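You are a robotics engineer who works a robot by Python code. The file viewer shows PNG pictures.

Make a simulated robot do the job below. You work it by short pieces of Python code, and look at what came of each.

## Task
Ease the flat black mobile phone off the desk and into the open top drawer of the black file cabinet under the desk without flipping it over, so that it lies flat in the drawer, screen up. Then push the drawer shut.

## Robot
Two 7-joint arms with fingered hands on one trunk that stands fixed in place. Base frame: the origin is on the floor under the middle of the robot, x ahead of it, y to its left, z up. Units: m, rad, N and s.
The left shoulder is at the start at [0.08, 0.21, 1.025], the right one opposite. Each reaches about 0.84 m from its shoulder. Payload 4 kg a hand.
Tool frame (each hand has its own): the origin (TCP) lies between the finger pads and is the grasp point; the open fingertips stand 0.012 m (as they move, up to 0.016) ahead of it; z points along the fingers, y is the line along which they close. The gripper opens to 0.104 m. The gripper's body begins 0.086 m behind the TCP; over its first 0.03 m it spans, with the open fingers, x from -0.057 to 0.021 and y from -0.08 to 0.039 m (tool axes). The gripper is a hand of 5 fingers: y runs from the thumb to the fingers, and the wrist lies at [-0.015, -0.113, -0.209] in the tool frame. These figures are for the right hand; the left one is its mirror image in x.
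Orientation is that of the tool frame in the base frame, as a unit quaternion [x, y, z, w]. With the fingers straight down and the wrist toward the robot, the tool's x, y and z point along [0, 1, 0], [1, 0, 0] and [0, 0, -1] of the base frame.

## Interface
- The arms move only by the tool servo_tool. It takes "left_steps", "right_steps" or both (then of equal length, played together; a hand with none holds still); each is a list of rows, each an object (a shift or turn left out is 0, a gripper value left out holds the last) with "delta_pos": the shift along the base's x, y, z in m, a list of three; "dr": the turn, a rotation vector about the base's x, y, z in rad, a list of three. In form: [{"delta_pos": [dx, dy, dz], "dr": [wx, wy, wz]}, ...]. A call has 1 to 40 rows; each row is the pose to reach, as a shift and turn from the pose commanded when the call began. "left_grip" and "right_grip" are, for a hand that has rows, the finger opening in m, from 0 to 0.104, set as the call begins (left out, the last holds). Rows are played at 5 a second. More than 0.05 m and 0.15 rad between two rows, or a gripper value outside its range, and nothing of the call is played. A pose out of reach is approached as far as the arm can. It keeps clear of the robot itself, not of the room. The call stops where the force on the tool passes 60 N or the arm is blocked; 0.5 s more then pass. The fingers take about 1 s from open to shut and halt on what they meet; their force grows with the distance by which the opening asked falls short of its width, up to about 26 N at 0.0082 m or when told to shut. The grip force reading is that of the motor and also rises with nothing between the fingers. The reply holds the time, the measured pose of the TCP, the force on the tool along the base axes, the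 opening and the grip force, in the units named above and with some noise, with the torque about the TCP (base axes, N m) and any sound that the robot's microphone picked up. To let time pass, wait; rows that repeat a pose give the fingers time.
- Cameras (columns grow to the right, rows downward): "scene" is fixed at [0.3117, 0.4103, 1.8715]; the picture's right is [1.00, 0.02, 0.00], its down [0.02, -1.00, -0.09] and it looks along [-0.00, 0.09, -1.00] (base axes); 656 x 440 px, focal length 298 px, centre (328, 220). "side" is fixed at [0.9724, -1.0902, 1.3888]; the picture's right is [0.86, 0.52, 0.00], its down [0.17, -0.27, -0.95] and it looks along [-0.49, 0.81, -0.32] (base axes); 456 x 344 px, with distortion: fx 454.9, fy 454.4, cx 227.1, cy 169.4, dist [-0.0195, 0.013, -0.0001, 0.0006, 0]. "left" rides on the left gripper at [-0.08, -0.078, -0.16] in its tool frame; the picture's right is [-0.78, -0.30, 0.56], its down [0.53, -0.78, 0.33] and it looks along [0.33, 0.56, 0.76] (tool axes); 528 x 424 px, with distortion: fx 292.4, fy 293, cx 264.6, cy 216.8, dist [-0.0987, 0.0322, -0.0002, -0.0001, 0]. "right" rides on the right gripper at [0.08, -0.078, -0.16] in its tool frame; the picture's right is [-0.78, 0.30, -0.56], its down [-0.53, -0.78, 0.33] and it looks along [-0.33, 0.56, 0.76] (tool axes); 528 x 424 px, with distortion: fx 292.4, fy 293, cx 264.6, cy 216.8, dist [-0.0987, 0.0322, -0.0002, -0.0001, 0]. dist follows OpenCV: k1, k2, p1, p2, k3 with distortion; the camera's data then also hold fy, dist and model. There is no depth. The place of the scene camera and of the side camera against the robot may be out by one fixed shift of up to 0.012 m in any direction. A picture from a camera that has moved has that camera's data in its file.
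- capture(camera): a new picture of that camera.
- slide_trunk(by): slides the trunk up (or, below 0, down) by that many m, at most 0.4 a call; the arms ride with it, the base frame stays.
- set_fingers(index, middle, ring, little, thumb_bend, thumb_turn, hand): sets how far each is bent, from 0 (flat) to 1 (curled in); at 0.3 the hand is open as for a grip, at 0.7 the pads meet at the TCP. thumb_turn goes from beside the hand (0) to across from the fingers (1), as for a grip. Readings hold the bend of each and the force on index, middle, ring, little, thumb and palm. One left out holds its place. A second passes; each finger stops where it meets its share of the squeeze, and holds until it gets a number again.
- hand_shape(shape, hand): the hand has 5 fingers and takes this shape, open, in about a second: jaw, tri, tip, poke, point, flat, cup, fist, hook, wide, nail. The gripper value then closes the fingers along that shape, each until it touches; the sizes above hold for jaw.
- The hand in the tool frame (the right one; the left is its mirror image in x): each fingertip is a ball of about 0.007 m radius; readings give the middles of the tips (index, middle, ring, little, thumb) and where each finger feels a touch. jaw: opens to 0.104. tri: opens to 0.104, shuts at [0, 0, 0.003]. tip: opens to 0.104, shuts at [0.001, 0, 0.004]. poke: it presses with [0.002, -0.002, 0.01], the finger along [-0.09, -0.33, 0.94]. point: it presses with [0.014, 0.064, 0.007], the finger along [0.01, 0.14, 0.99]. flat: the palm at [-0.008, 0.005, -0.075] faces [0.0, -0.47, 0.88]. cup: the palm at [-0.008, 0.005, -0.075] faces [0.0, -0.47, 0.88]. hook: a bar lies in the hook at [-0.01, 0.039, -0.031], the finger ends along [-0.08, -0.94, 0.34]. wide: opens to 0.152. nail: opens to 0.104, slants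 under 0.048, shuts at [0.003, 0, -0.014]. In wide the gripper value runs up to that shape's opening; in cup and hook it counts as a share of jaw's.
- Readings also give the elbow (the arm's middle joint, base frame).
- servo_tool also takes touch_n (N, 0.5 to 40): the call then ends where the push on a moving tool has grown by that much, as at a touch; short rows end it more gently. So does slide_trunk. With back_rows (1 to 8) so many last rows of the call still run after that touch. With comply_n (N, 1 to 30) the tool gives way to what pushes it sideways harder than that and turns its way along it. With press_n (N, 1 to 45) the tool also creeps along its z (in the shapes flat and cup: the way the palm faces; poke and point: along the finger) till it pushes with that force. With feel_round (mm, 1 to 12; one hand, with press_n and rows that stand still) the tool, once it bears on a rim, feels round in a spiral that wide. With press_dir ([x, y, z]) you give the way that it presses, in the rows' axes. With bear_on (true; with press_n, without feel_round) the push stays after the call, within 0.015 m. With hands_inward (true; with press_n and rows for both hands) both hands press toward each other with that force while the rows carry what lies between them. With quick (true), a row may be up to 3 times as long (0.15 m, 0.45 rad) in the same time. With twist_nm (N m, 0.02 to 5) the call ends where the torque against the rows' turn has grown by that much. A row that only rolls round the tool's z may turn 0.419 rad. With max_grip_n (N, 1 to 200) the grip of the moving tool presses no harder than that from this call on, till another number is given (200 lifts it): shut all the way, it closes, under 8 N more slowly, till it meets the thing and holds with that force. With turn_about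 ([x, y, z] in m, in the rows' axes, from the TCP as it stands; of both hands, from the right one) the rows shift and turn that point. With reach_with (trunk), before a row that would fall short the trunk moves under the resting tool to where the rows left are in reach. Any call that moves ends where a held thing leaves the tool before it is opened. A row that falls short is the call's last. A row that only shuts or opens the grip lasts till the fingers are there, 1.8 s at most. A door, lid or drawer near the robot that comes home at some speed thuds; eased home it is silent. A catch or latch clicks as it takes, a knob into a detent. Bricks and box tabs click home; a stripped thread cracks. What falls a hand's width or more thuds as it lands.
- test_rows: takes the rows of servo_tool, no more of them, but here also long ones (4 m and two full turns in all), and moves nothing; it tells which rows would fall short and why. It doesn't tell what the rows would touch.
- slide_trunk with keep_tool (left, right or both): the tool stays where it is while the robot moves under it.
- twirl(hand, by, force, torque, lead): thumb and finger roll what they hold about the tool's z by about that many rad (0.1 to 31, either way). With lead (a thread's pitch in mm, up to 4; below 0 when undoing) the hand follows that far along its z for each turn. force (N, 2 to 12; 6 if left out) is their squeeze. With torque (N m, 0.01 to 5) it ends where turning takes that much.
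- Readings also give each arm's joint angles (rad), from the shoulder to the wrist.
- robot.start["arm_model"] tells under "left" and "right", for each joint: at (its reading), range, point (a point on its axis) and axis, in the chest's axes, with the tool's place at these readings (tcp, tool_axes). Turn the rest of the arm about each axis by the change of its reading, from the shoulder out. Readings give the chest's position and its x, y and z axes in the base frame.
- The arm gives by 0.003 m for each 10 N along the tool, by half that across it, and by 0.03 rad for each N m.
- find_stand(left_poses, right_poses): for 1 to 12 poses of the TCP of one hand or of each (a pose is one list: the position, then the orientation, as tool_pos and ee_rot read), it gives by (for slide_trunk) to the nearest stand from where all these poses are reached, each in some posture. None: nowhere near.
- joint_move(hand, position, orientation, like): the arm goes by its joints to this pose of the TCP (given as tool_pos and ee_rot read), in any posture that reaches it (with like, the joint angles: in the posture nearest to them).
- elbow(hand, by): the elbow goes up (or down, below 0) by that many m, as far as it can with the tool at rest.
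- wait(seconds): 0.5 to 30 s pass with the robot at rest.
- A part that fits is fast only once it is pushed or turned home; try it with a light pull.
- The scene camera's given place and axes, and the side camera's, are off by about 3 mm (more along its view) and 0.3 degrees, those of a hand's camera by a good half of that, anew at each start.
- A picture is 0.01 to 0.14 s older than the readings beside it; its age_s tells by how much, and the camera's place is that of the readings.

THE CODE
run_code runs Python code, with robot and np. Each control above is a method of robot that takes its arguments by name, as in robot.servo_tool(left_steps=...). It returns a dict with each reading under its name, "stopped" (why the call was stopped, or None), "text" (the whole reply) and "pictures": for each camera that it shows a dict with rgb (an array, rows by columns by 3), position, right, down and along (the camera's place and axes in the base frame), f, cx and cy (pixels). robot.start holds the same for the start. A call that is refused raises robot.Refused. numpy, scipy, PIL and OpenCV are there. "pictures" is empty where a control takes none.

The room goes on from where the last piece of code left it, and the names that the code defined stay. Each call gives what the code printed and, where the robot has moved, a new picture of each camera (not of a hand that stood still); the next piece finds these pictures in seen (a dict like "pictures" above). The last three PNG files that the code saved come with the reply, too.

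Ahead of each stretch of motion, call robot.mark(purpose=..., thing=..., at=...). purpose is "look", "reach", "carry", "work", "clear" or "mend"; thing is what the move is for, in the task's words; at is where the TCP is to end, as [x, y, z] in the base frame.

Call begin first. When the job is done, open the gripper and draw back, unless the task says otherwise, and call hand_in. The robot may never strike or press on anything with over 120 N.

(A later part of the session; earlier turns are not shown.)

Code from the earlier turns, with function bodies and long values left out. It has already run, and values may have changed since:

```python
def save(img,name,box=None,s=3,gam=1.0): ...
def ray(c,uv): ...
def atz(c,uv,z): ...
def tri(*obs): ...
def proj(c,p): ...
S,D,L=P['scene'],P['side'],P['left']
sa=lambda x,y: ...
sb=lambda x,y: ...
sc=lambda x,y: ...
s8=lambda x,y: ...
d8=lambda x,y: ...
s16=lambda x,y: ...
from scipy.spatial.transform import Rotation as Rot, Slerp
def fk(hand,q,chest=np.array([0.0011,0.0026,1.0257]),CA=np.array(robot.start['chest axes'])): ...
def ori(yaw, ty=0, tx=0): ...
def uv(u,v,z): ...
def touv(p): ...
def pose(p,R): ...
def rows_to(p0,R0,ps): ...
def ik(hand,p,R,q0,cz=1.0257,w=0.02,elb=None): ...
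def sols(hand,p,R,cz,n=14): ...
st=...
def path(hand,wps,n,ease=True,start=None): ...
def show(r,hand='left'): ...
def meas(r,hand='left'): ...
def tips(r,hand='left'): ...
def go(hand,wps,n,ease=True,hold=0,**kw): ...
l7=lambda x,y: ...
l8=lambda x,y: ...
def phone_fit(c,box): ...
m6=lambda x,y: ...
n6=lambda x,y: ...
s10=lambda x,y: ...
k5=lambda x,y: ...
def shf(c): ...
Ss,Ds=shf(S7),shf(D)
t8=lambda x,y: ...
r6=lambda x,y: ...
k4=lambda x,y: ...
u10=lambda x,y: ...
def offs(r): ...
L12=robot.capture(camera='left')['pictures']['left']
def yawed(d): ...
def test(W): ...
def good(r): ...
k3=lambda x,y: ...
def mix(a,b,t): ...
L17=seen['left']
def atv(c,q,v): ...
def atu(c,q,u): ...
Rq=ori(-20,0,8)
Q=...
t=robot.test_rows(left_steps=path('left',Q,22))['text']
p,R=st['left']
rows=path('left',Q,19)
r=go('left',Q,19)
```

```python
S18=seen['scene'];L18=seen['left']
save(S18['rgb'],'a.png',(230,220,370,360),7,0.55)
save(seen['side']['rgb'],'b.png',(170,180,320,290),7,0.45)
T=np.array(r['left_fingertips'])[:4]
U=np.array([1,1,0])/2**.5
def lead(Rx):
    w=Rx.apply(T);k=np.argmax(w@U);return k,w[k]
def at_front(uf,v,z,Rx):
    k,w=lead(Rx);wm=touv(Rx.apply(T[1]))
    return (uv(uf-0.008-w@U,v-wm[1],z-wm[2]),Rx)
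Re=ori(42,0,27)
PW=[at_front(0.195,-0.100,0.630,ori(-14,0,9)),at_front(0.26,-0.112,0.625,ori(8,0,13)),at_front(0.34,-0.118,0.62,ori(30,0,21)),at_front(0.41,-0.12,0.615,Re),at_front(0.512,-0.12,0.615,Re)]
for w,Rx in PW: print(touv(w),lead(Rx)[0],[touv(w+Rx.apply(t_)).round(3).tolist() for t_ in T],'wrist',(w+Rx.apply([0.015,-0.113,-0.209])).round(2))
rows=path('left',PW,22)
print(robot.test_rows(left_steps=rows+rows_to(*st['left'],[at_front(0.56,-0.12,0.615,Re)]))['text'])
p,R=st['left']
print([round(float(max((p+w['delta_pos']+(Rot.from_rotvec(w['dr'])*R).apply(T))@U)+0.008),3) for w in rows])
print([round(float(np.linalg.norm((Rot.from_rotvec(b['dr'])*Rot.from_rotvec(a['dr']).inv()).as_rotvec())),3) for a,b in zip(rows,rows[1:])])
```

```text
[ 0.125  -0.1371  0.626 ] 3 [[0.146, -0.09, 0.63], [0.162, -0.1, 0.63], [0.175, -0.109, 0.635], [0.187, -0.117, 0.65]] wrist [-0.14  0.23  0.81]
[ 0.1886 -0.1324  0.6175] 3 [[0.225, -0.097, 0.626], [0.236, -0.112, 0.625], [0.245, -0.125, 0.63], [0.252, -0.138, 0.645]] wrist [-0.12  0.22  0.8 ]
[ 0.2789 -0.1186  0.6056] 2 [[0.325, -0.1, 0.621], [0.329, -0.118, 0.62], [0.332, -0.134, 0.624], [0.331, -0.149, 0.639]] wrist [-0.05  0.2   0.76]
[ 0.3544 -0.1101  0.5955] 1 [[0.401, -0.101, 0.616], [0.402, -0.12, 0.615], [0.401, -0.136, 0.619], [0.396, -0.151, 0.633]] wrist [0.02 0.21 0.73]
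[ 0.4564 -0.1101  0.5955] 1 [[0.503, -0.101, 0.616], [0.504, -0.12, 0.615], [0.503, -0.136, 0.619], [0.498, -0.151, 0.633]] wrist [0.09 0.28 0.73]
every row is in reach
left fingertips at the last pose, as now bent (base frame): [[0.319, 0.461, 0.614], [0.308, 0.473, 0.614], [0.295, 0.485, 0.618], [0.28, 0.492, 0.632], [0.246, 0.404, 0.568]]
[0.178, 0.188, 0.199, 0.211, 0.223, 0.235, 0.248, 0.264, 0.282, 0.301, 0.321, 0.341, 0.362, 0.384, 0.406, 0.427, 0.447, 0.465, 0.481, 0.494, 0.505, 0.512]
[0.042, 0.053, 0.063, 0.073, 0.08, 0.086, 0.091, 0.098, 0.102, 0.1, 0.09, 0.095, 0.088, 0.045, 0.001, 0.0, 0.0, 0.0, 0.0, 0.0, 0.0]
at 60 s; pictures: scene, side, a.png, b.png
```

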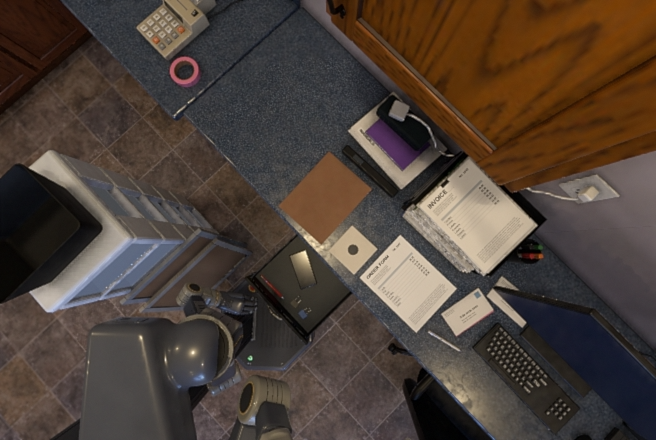

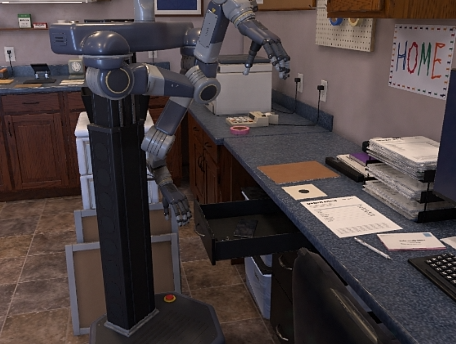

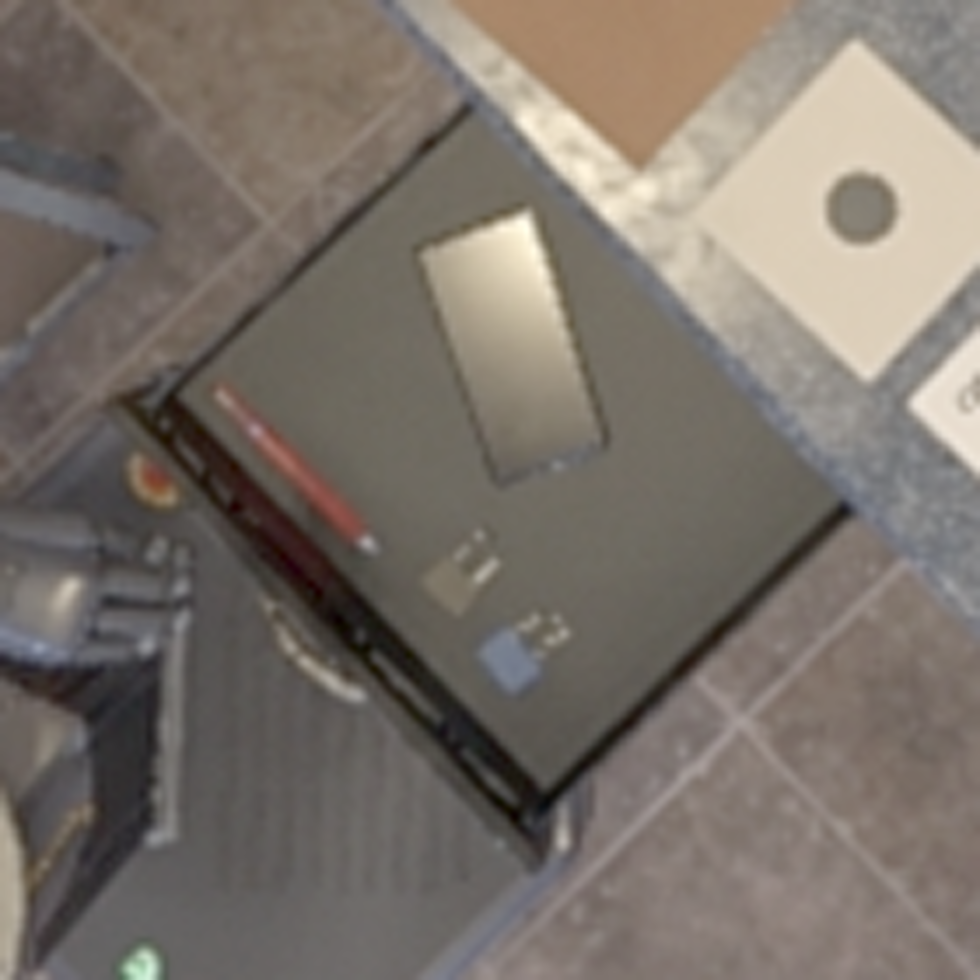

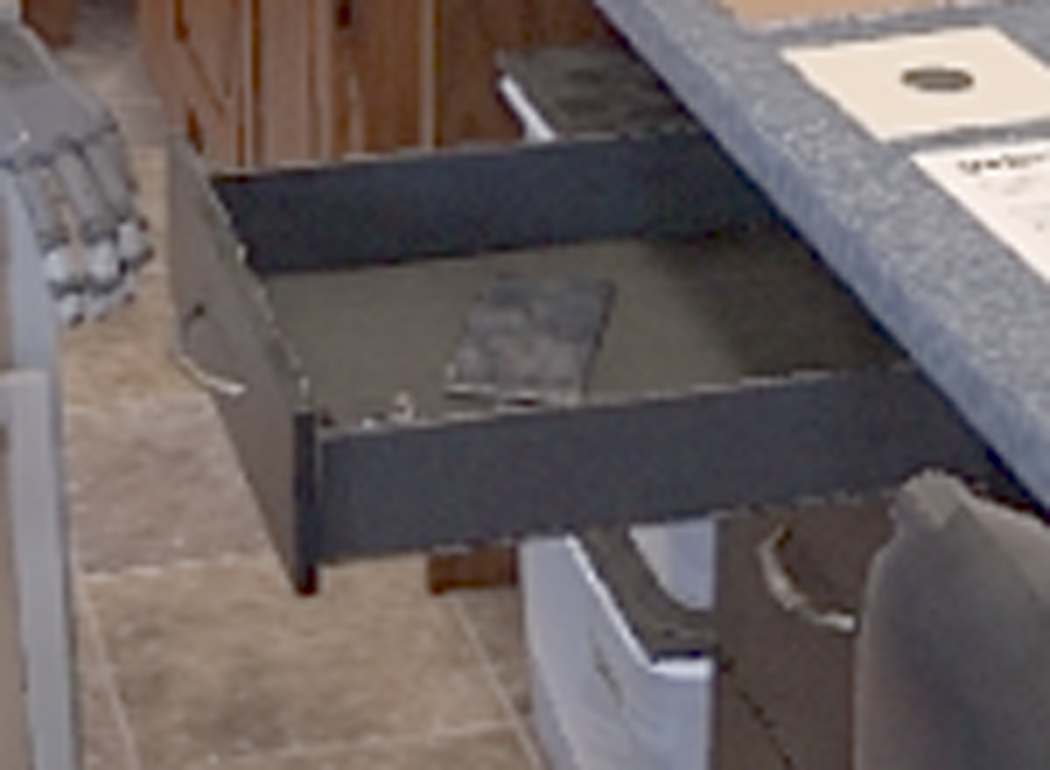

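```python
PW=[at_front(0.195,-0.102,0.630,ori(-14,0,9)),at_front(0.26,-0.114,0.624,ori(8,0,13)),at_front(0.34,-0.119,0.617,ori(30,0,21)),at_front(0.41,-0.12,0.61,Re),at_front(0.512,-0.12,0.61,Re)]
robot.mark(purpose='work',thing='top drawer',at=[float(x) for x in at_front(0.535,-0.12,0.61,Re)[0]])
r=go('left',PW,24);print([touv(t) for t in tips(r)])
st['left']=meas(r)
```

```text
t 65.1 stopped None
  tool_pos [0.2458, 0.3991, 0.5898]
  ee_rot [0.395, 0.888, 0.215, 0.094]
  contact_force [-2.2, -0.8, -1.4]
  moment [0.06, -0.05, 0.03]
  grip_width 0.0874
  grip_force 0.1
  finger forces [0.1, 2.8, 0.1, 0.1, 0.0, 0.0]
  fingertips [[-0.0066, 0.0512, 0.0036], [0.0101, 0.0512, 0.0039], [0.0284, 0.051, -0.0006], [0.043, 0.0519, -0.0158], [-0.0002, -0.0523, 0.0028]]
  joint angles [1.532, -0.386, -0.026, 1.044, 1.939, -0.731, -2.466]
  elbow [0.0733, 0.0797, 0.949]
  chest [0.002, 0.0017, 1.2208]
  > left_touch: [-, [0.0109, 0.0676, -0.0075], -, -, -]
  > left joints allow a turn about the tool's z of: [2.443, -0.873]
[array([ 0.5028, -0.0993,  0.6099]), array([ 0.5038, -0.116 ,  0.6097]), array([ 0.5025, -0.1344,  0.6137]), array([ 0.4971, -0.1492,  0.6277]), array([ 0.4108, -0.1106,  0.5634])]
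at 65 s; pictures: scene, left, side
```

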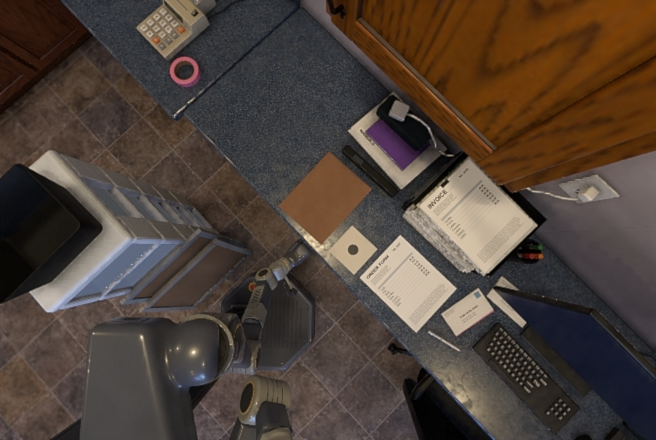

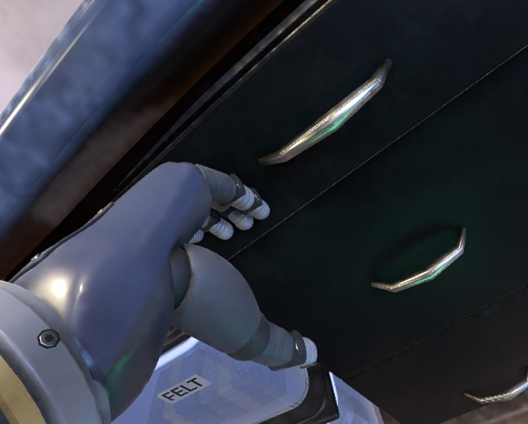

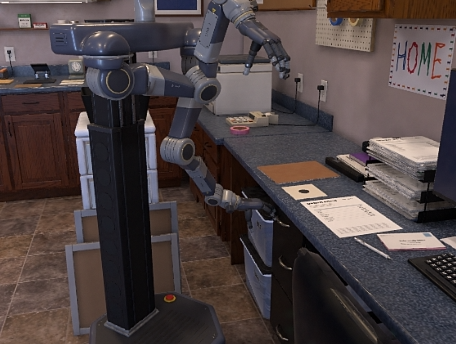

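```python
L19=seen['left']
p,R=st['left']
r=go('left',[(p+0.04*U,R)],10,ease=False,touch_n=8);print([touv(t) for t in tips(r)])
st['left']=meas(r);p,R=st['left']
print([touv(p+R.apply(c_)) for c_ in (r.get('left_touch') or []) if c_ is not None])
```

```text
t 67.0 stopped stopped in row 7 (left hand): the force on the tool changed by as much as was asked; the commanded pose now lies on the row's line, as far along as the tool got
  tool_pos [0.2584, 0.4113, 0.5907]
  ee_rot [0.396, 0.886, 0.22, 0.096]
  contact_force [-3.5, -4.2, -0.1]
  moment [0.13, -0.16, 0.03]
  grip_width 0.0887
  grip_force 0.0
  finger forces [0.1, 5.4, 0.1, 0.1, 0.0, 0.1]
  fingertips [[-0.0066, 0.0512, 0.0036], [0.0111, 0.0517, 0.0039], [0.0284, 0.051, -0.0006], [0.043, 0.0519, -0.0158], [-0.0002, -0.0523, 0.0028]]
  joint angles [1.552, -0.351, -0.082, 1.021, 1.965, -0.703, -2.475]
  elbow [0.0756, 0.0884, 0.9448]
  chest [0.0016, 0.0012, 1.2208]
  > left_touch: [-, [0.0126, 0.0659, -0.0068], -, -, -]
  > left joints allow a turn about the tool's z of: [2.443, -0.698]
  > heard: thud
  > stopped in row 7 (left hand): the force on the tool changed by as much as was asked; the commanded pose now lies on the row's line, as far along as the tool got
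[array([ 0.5201, -0.0989,  0.6114]), array([ 0.5216, -0.1165,  0.6114]), array([ 0.5199, -0.1339,  0.6151]), array([ 0.5144, -0.1488,  0.629 ]), array([ 0.4286, -0.1105,  0.5638])]
[array([ 0.5293, -0.1176,  0.6275])]
at 67 s; pictures: scene, left, side
```

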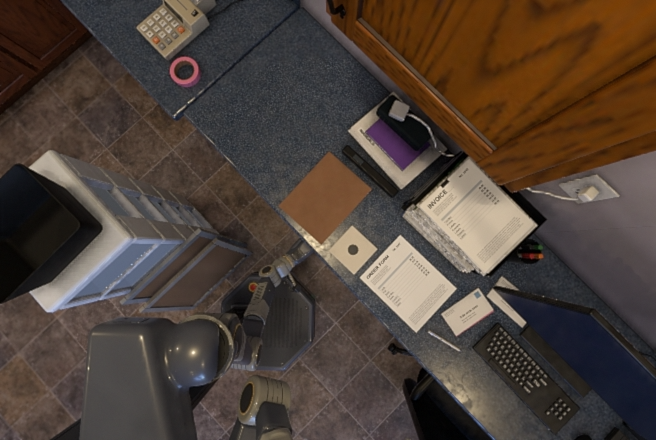

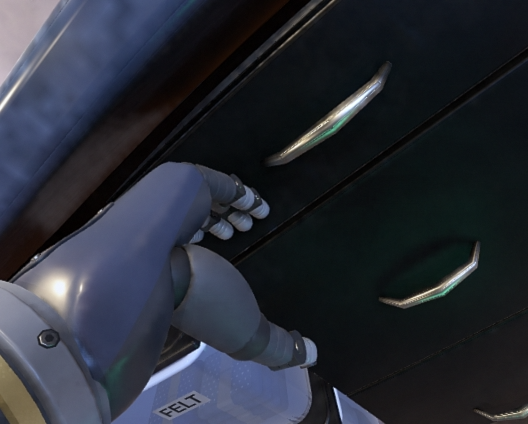

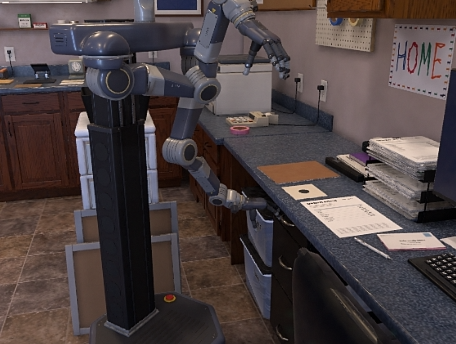

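```python
L20=seen['left']
save(L19['rgb'],'a.png',(220,0,528,424),3,0.45)
save(L20['rgb'],'b.png',(220,0,528,424),3,0.45)
save(seen['side']['rgb'],'c.png',(230,180,320,344),7,0.45)
```

```text
at 67 s; pictures: a.png, b.png, c.png
```

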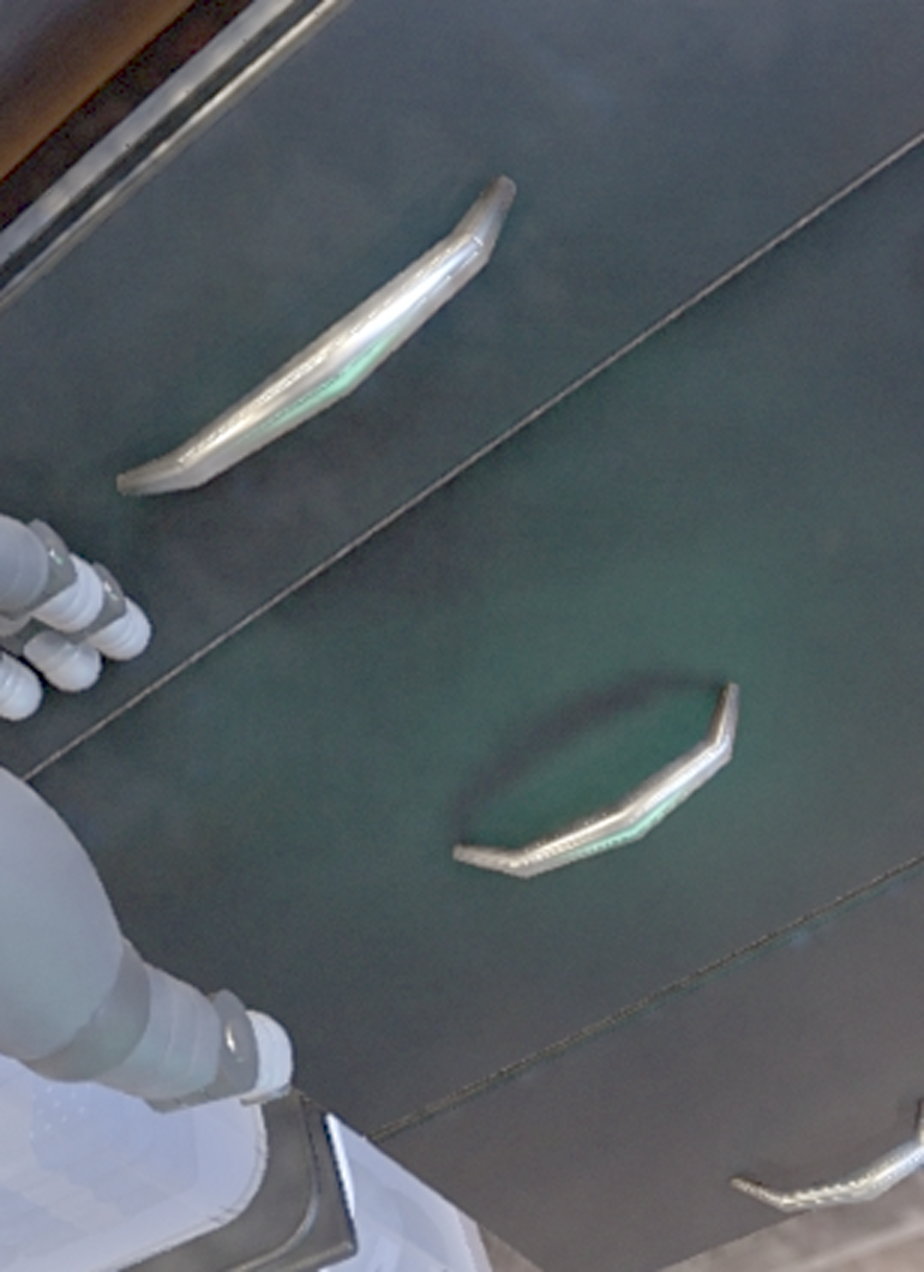

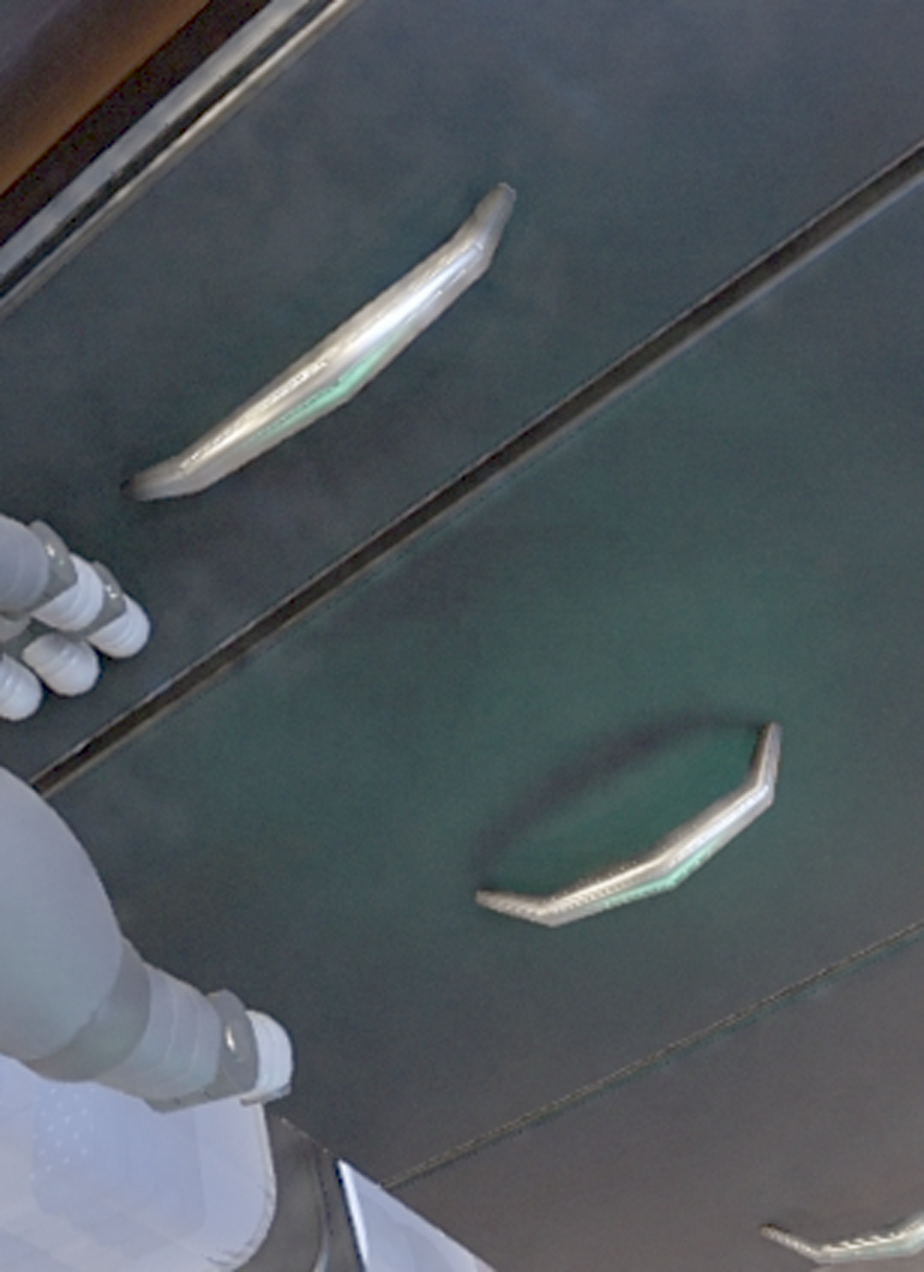

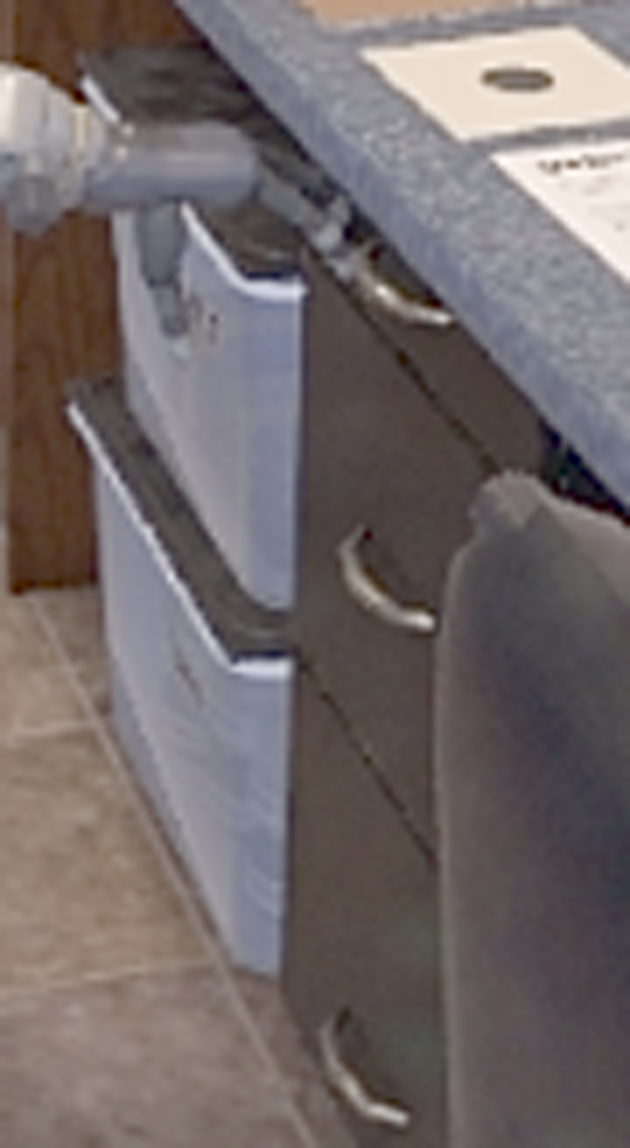

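```python
h3=lambda x,y:(220+(x+.5)/3-.5,(y+.5)/3-.5)
for nm,a,b in [('top',(128,490),(505,190)),('second',(480,898),(771,728))]:
    A,B=atu(L20,h3(*a),0.5295),atu(L20,h3(*b),0.5295);print(nm,A,B,np.linalg.norm(A-B))
p,R=st['left']
W=[(p-0.05*U+[0,0,0.002],R),(uv(0.33,-0.14,0.66),ori(30,0,18))]
t=robot.test_rows(left_steps=path('left',W,9))['text'];print(t)
```

```text
top [ 0.5295 -0.074   0.6353] [0.5295 0.0316 0.6356] 0.10556357060676835
second [ 0.5295 -0.0743  0.4493] [0.5295 0.03   0.4497] 0.10422273537015248
every row is in reach
left fingertips at the last pose, as now bent (base frame): [[0.182, 0.354, 0.67], [0.173, 0.369, 0.67], [0.164, 0.383, 0.674], [0.153, 0.394, 0.689], [0.093, 0.31, 0.64]]
at 67 s; pictures: scene, side
```

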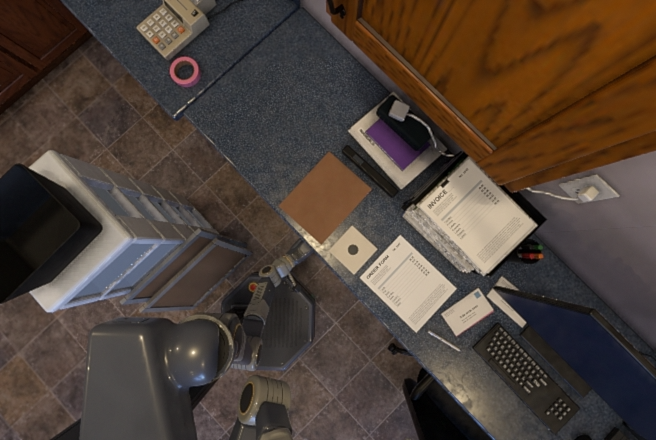

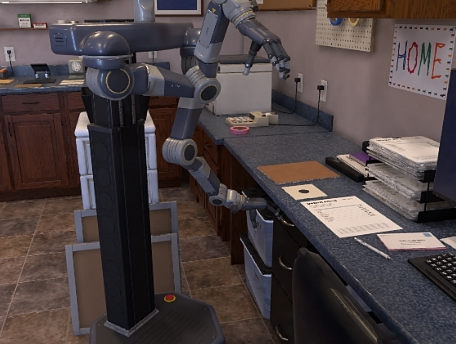

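```python
robot.mark(purpose='clear',thing='top drawer',at=[float(x) for x in W[-1][0]])
r=go('left',[(p-0.025*U,R)],2,ease=False)
r=go('left',[(p-0.06*U+[0,0,0.006],R),W[-1]],7,left_grip=0.104)
L21=robot.capture(camera='left')['pictures']['left'];S21=robot.capture(camera='scene')['pictures']['scene'];D21=robot.capture(camera='side')['pictures']['side']
save(L21['rgb'],'a.png',None,2,0.5)
save(np.concatenate([S['rgb'][0:440,100:600],S21['rgb'][0:440,100:600]],1),'b.png',None,2,0.7)
save(D21['rgb'],'c.png',(200,150,350,344),6,0.5)
```

```text
t 67.9 stopped None
  tool_pos [0.2412, 0.3949, 0.5891]
  ee_rot [0.396, 0.888, 0.214, 0.092]
  contact_force [-0.7, 0.1, -0.1]
  moment [-0.01, -0.04, 0.01]
  grip_width 0.089
  grip_force 0.1
  finger forces [0.1, 0.1, 0.0, 0.0, 0.0, 0.0]
  fingertips [[-0.0066, 0.0512, 0.0036], [0.0111, 0.0517, 0.0039], [0.0284, 0.051, -0.0006], [0.043, 0.0519, -0.0158], [-0.0002, -0.0523, 0.0028]]
  joint angles [1.532, -0.394, -0.012, 1.044, 1.932, -0.745, -2.468]
  elbow [0.0775, 0.0768, 0.9501]
  chest [0.002, 0.0018, 1.2208]
  > left joints allow a turn about the tool's z of: [2.443, -0.873]
t 69.6 stopped None
  tool_pos [0.1364, 0.3338, 0.6594]
  ee_rot [0.496, 0.856, 0.127, 0.076]
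  contact_force [0.3, 0.6, 0.4]
  moment [-0.02, 0.0, 0.03]
  grip_width 0.0963
  grip_force 0.1
  finger forces [0.0, 0.0, 0.0, 0.0, 0.1, 0.0]
  fingertips [[-0.006, 0.0573, 0.0032], [0.0112, 0.0588, 0.0042], [0.0276, 0.0591, -0.0002], [0.0419, 0.0545, -0.0179], [0.0001, -0.0595, 0.0025]]
  joint angles [1.168, -0.688, 0.412, 1.506, 1.567, -0.923, -2.009]
  elbow [0.008, 0.0222, 1.0031]
  chest [0.0015, 0.0016, 1.2208]
  > left joints allow a turn about the tool's z of: [0.0, -1.047]
at 70 s; pictures: scene, left, side, a.png, b.png, c.png
```

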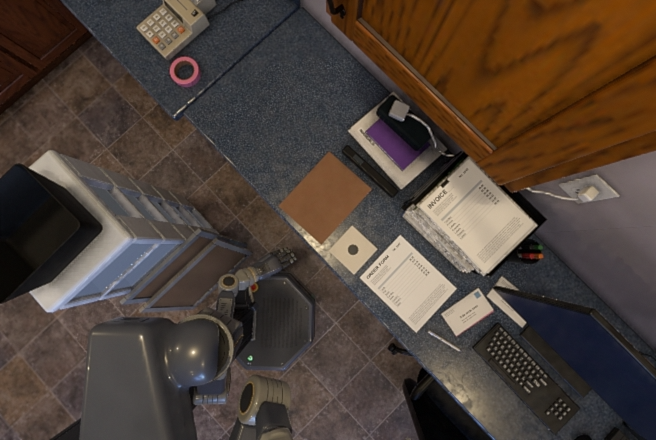

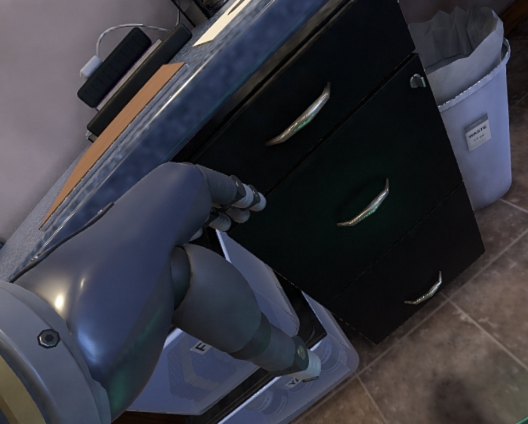

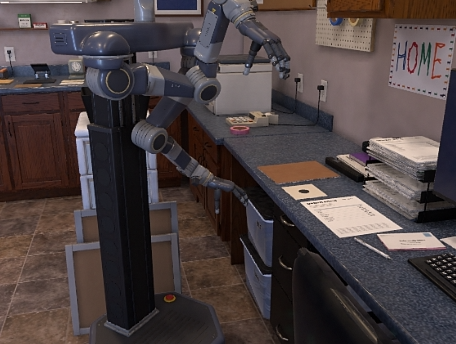

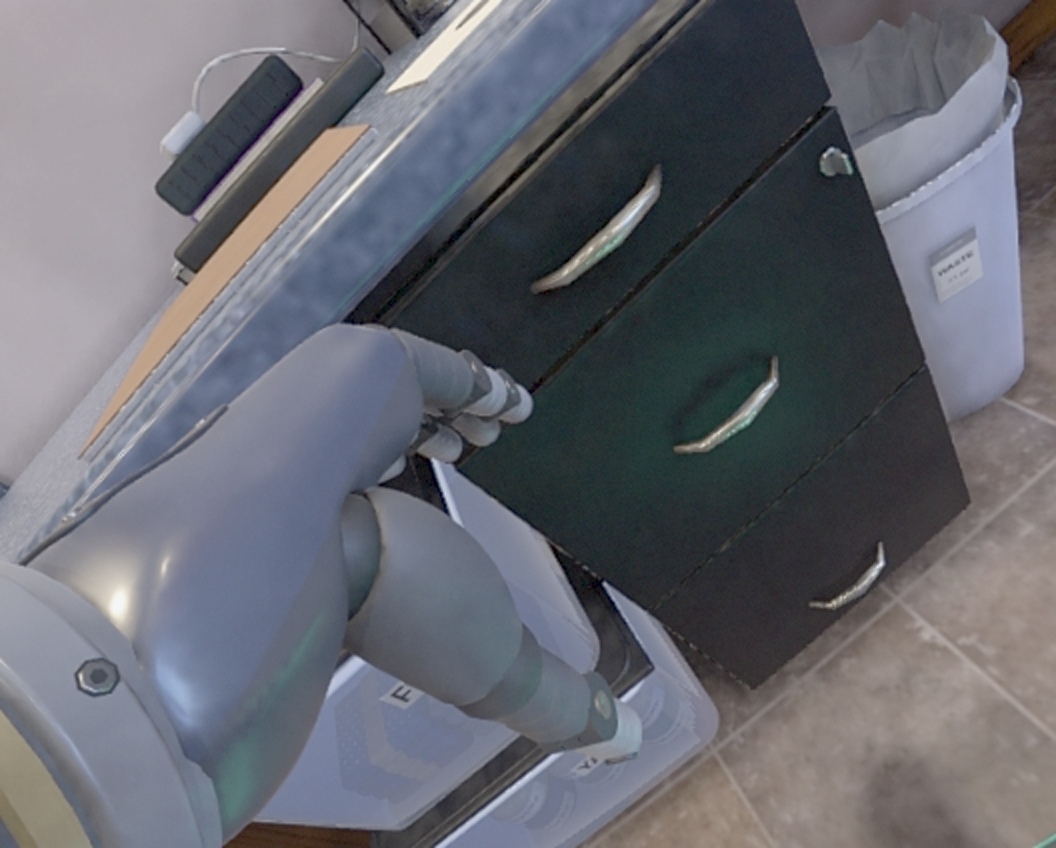

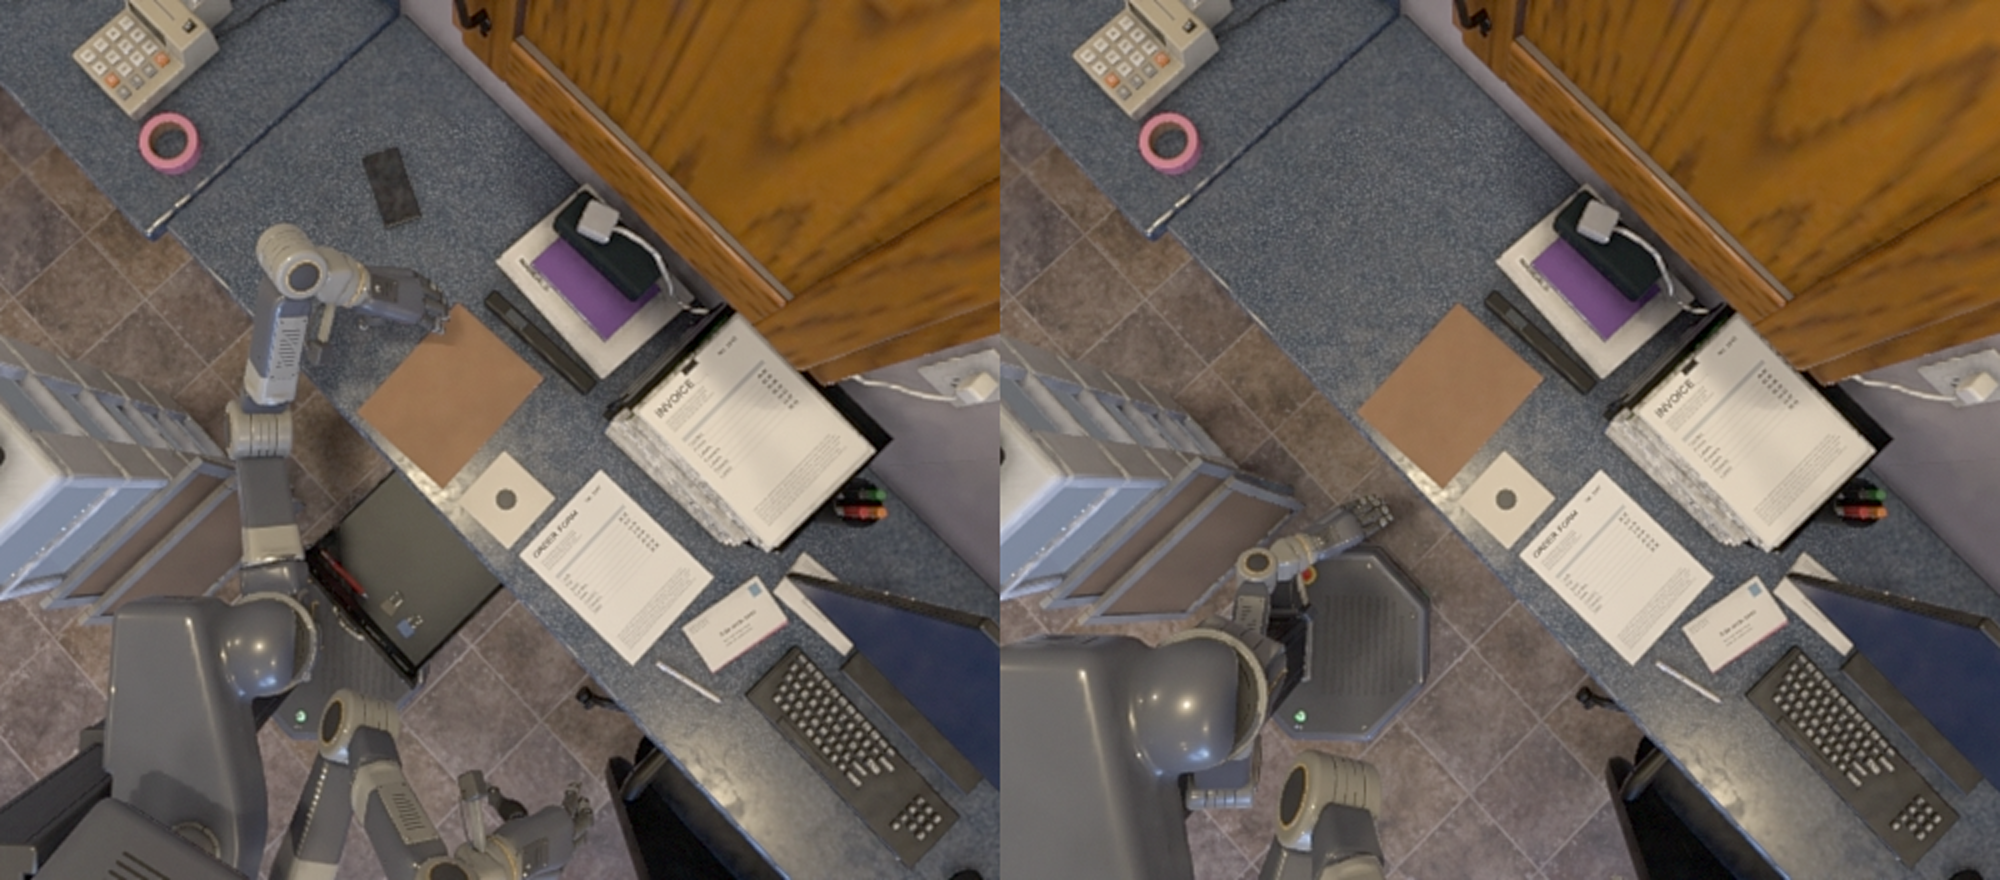

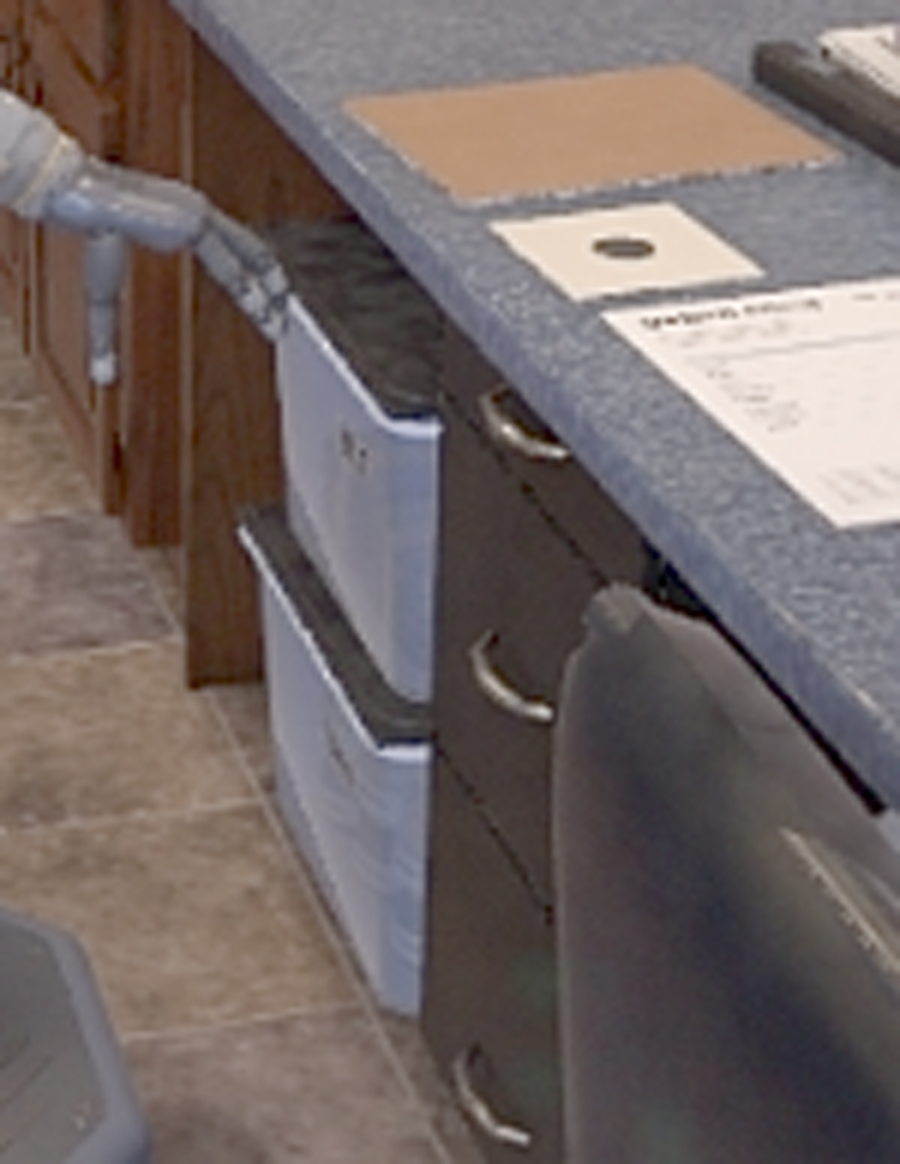

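Request:
hand_in()

```text
Handed in.
```

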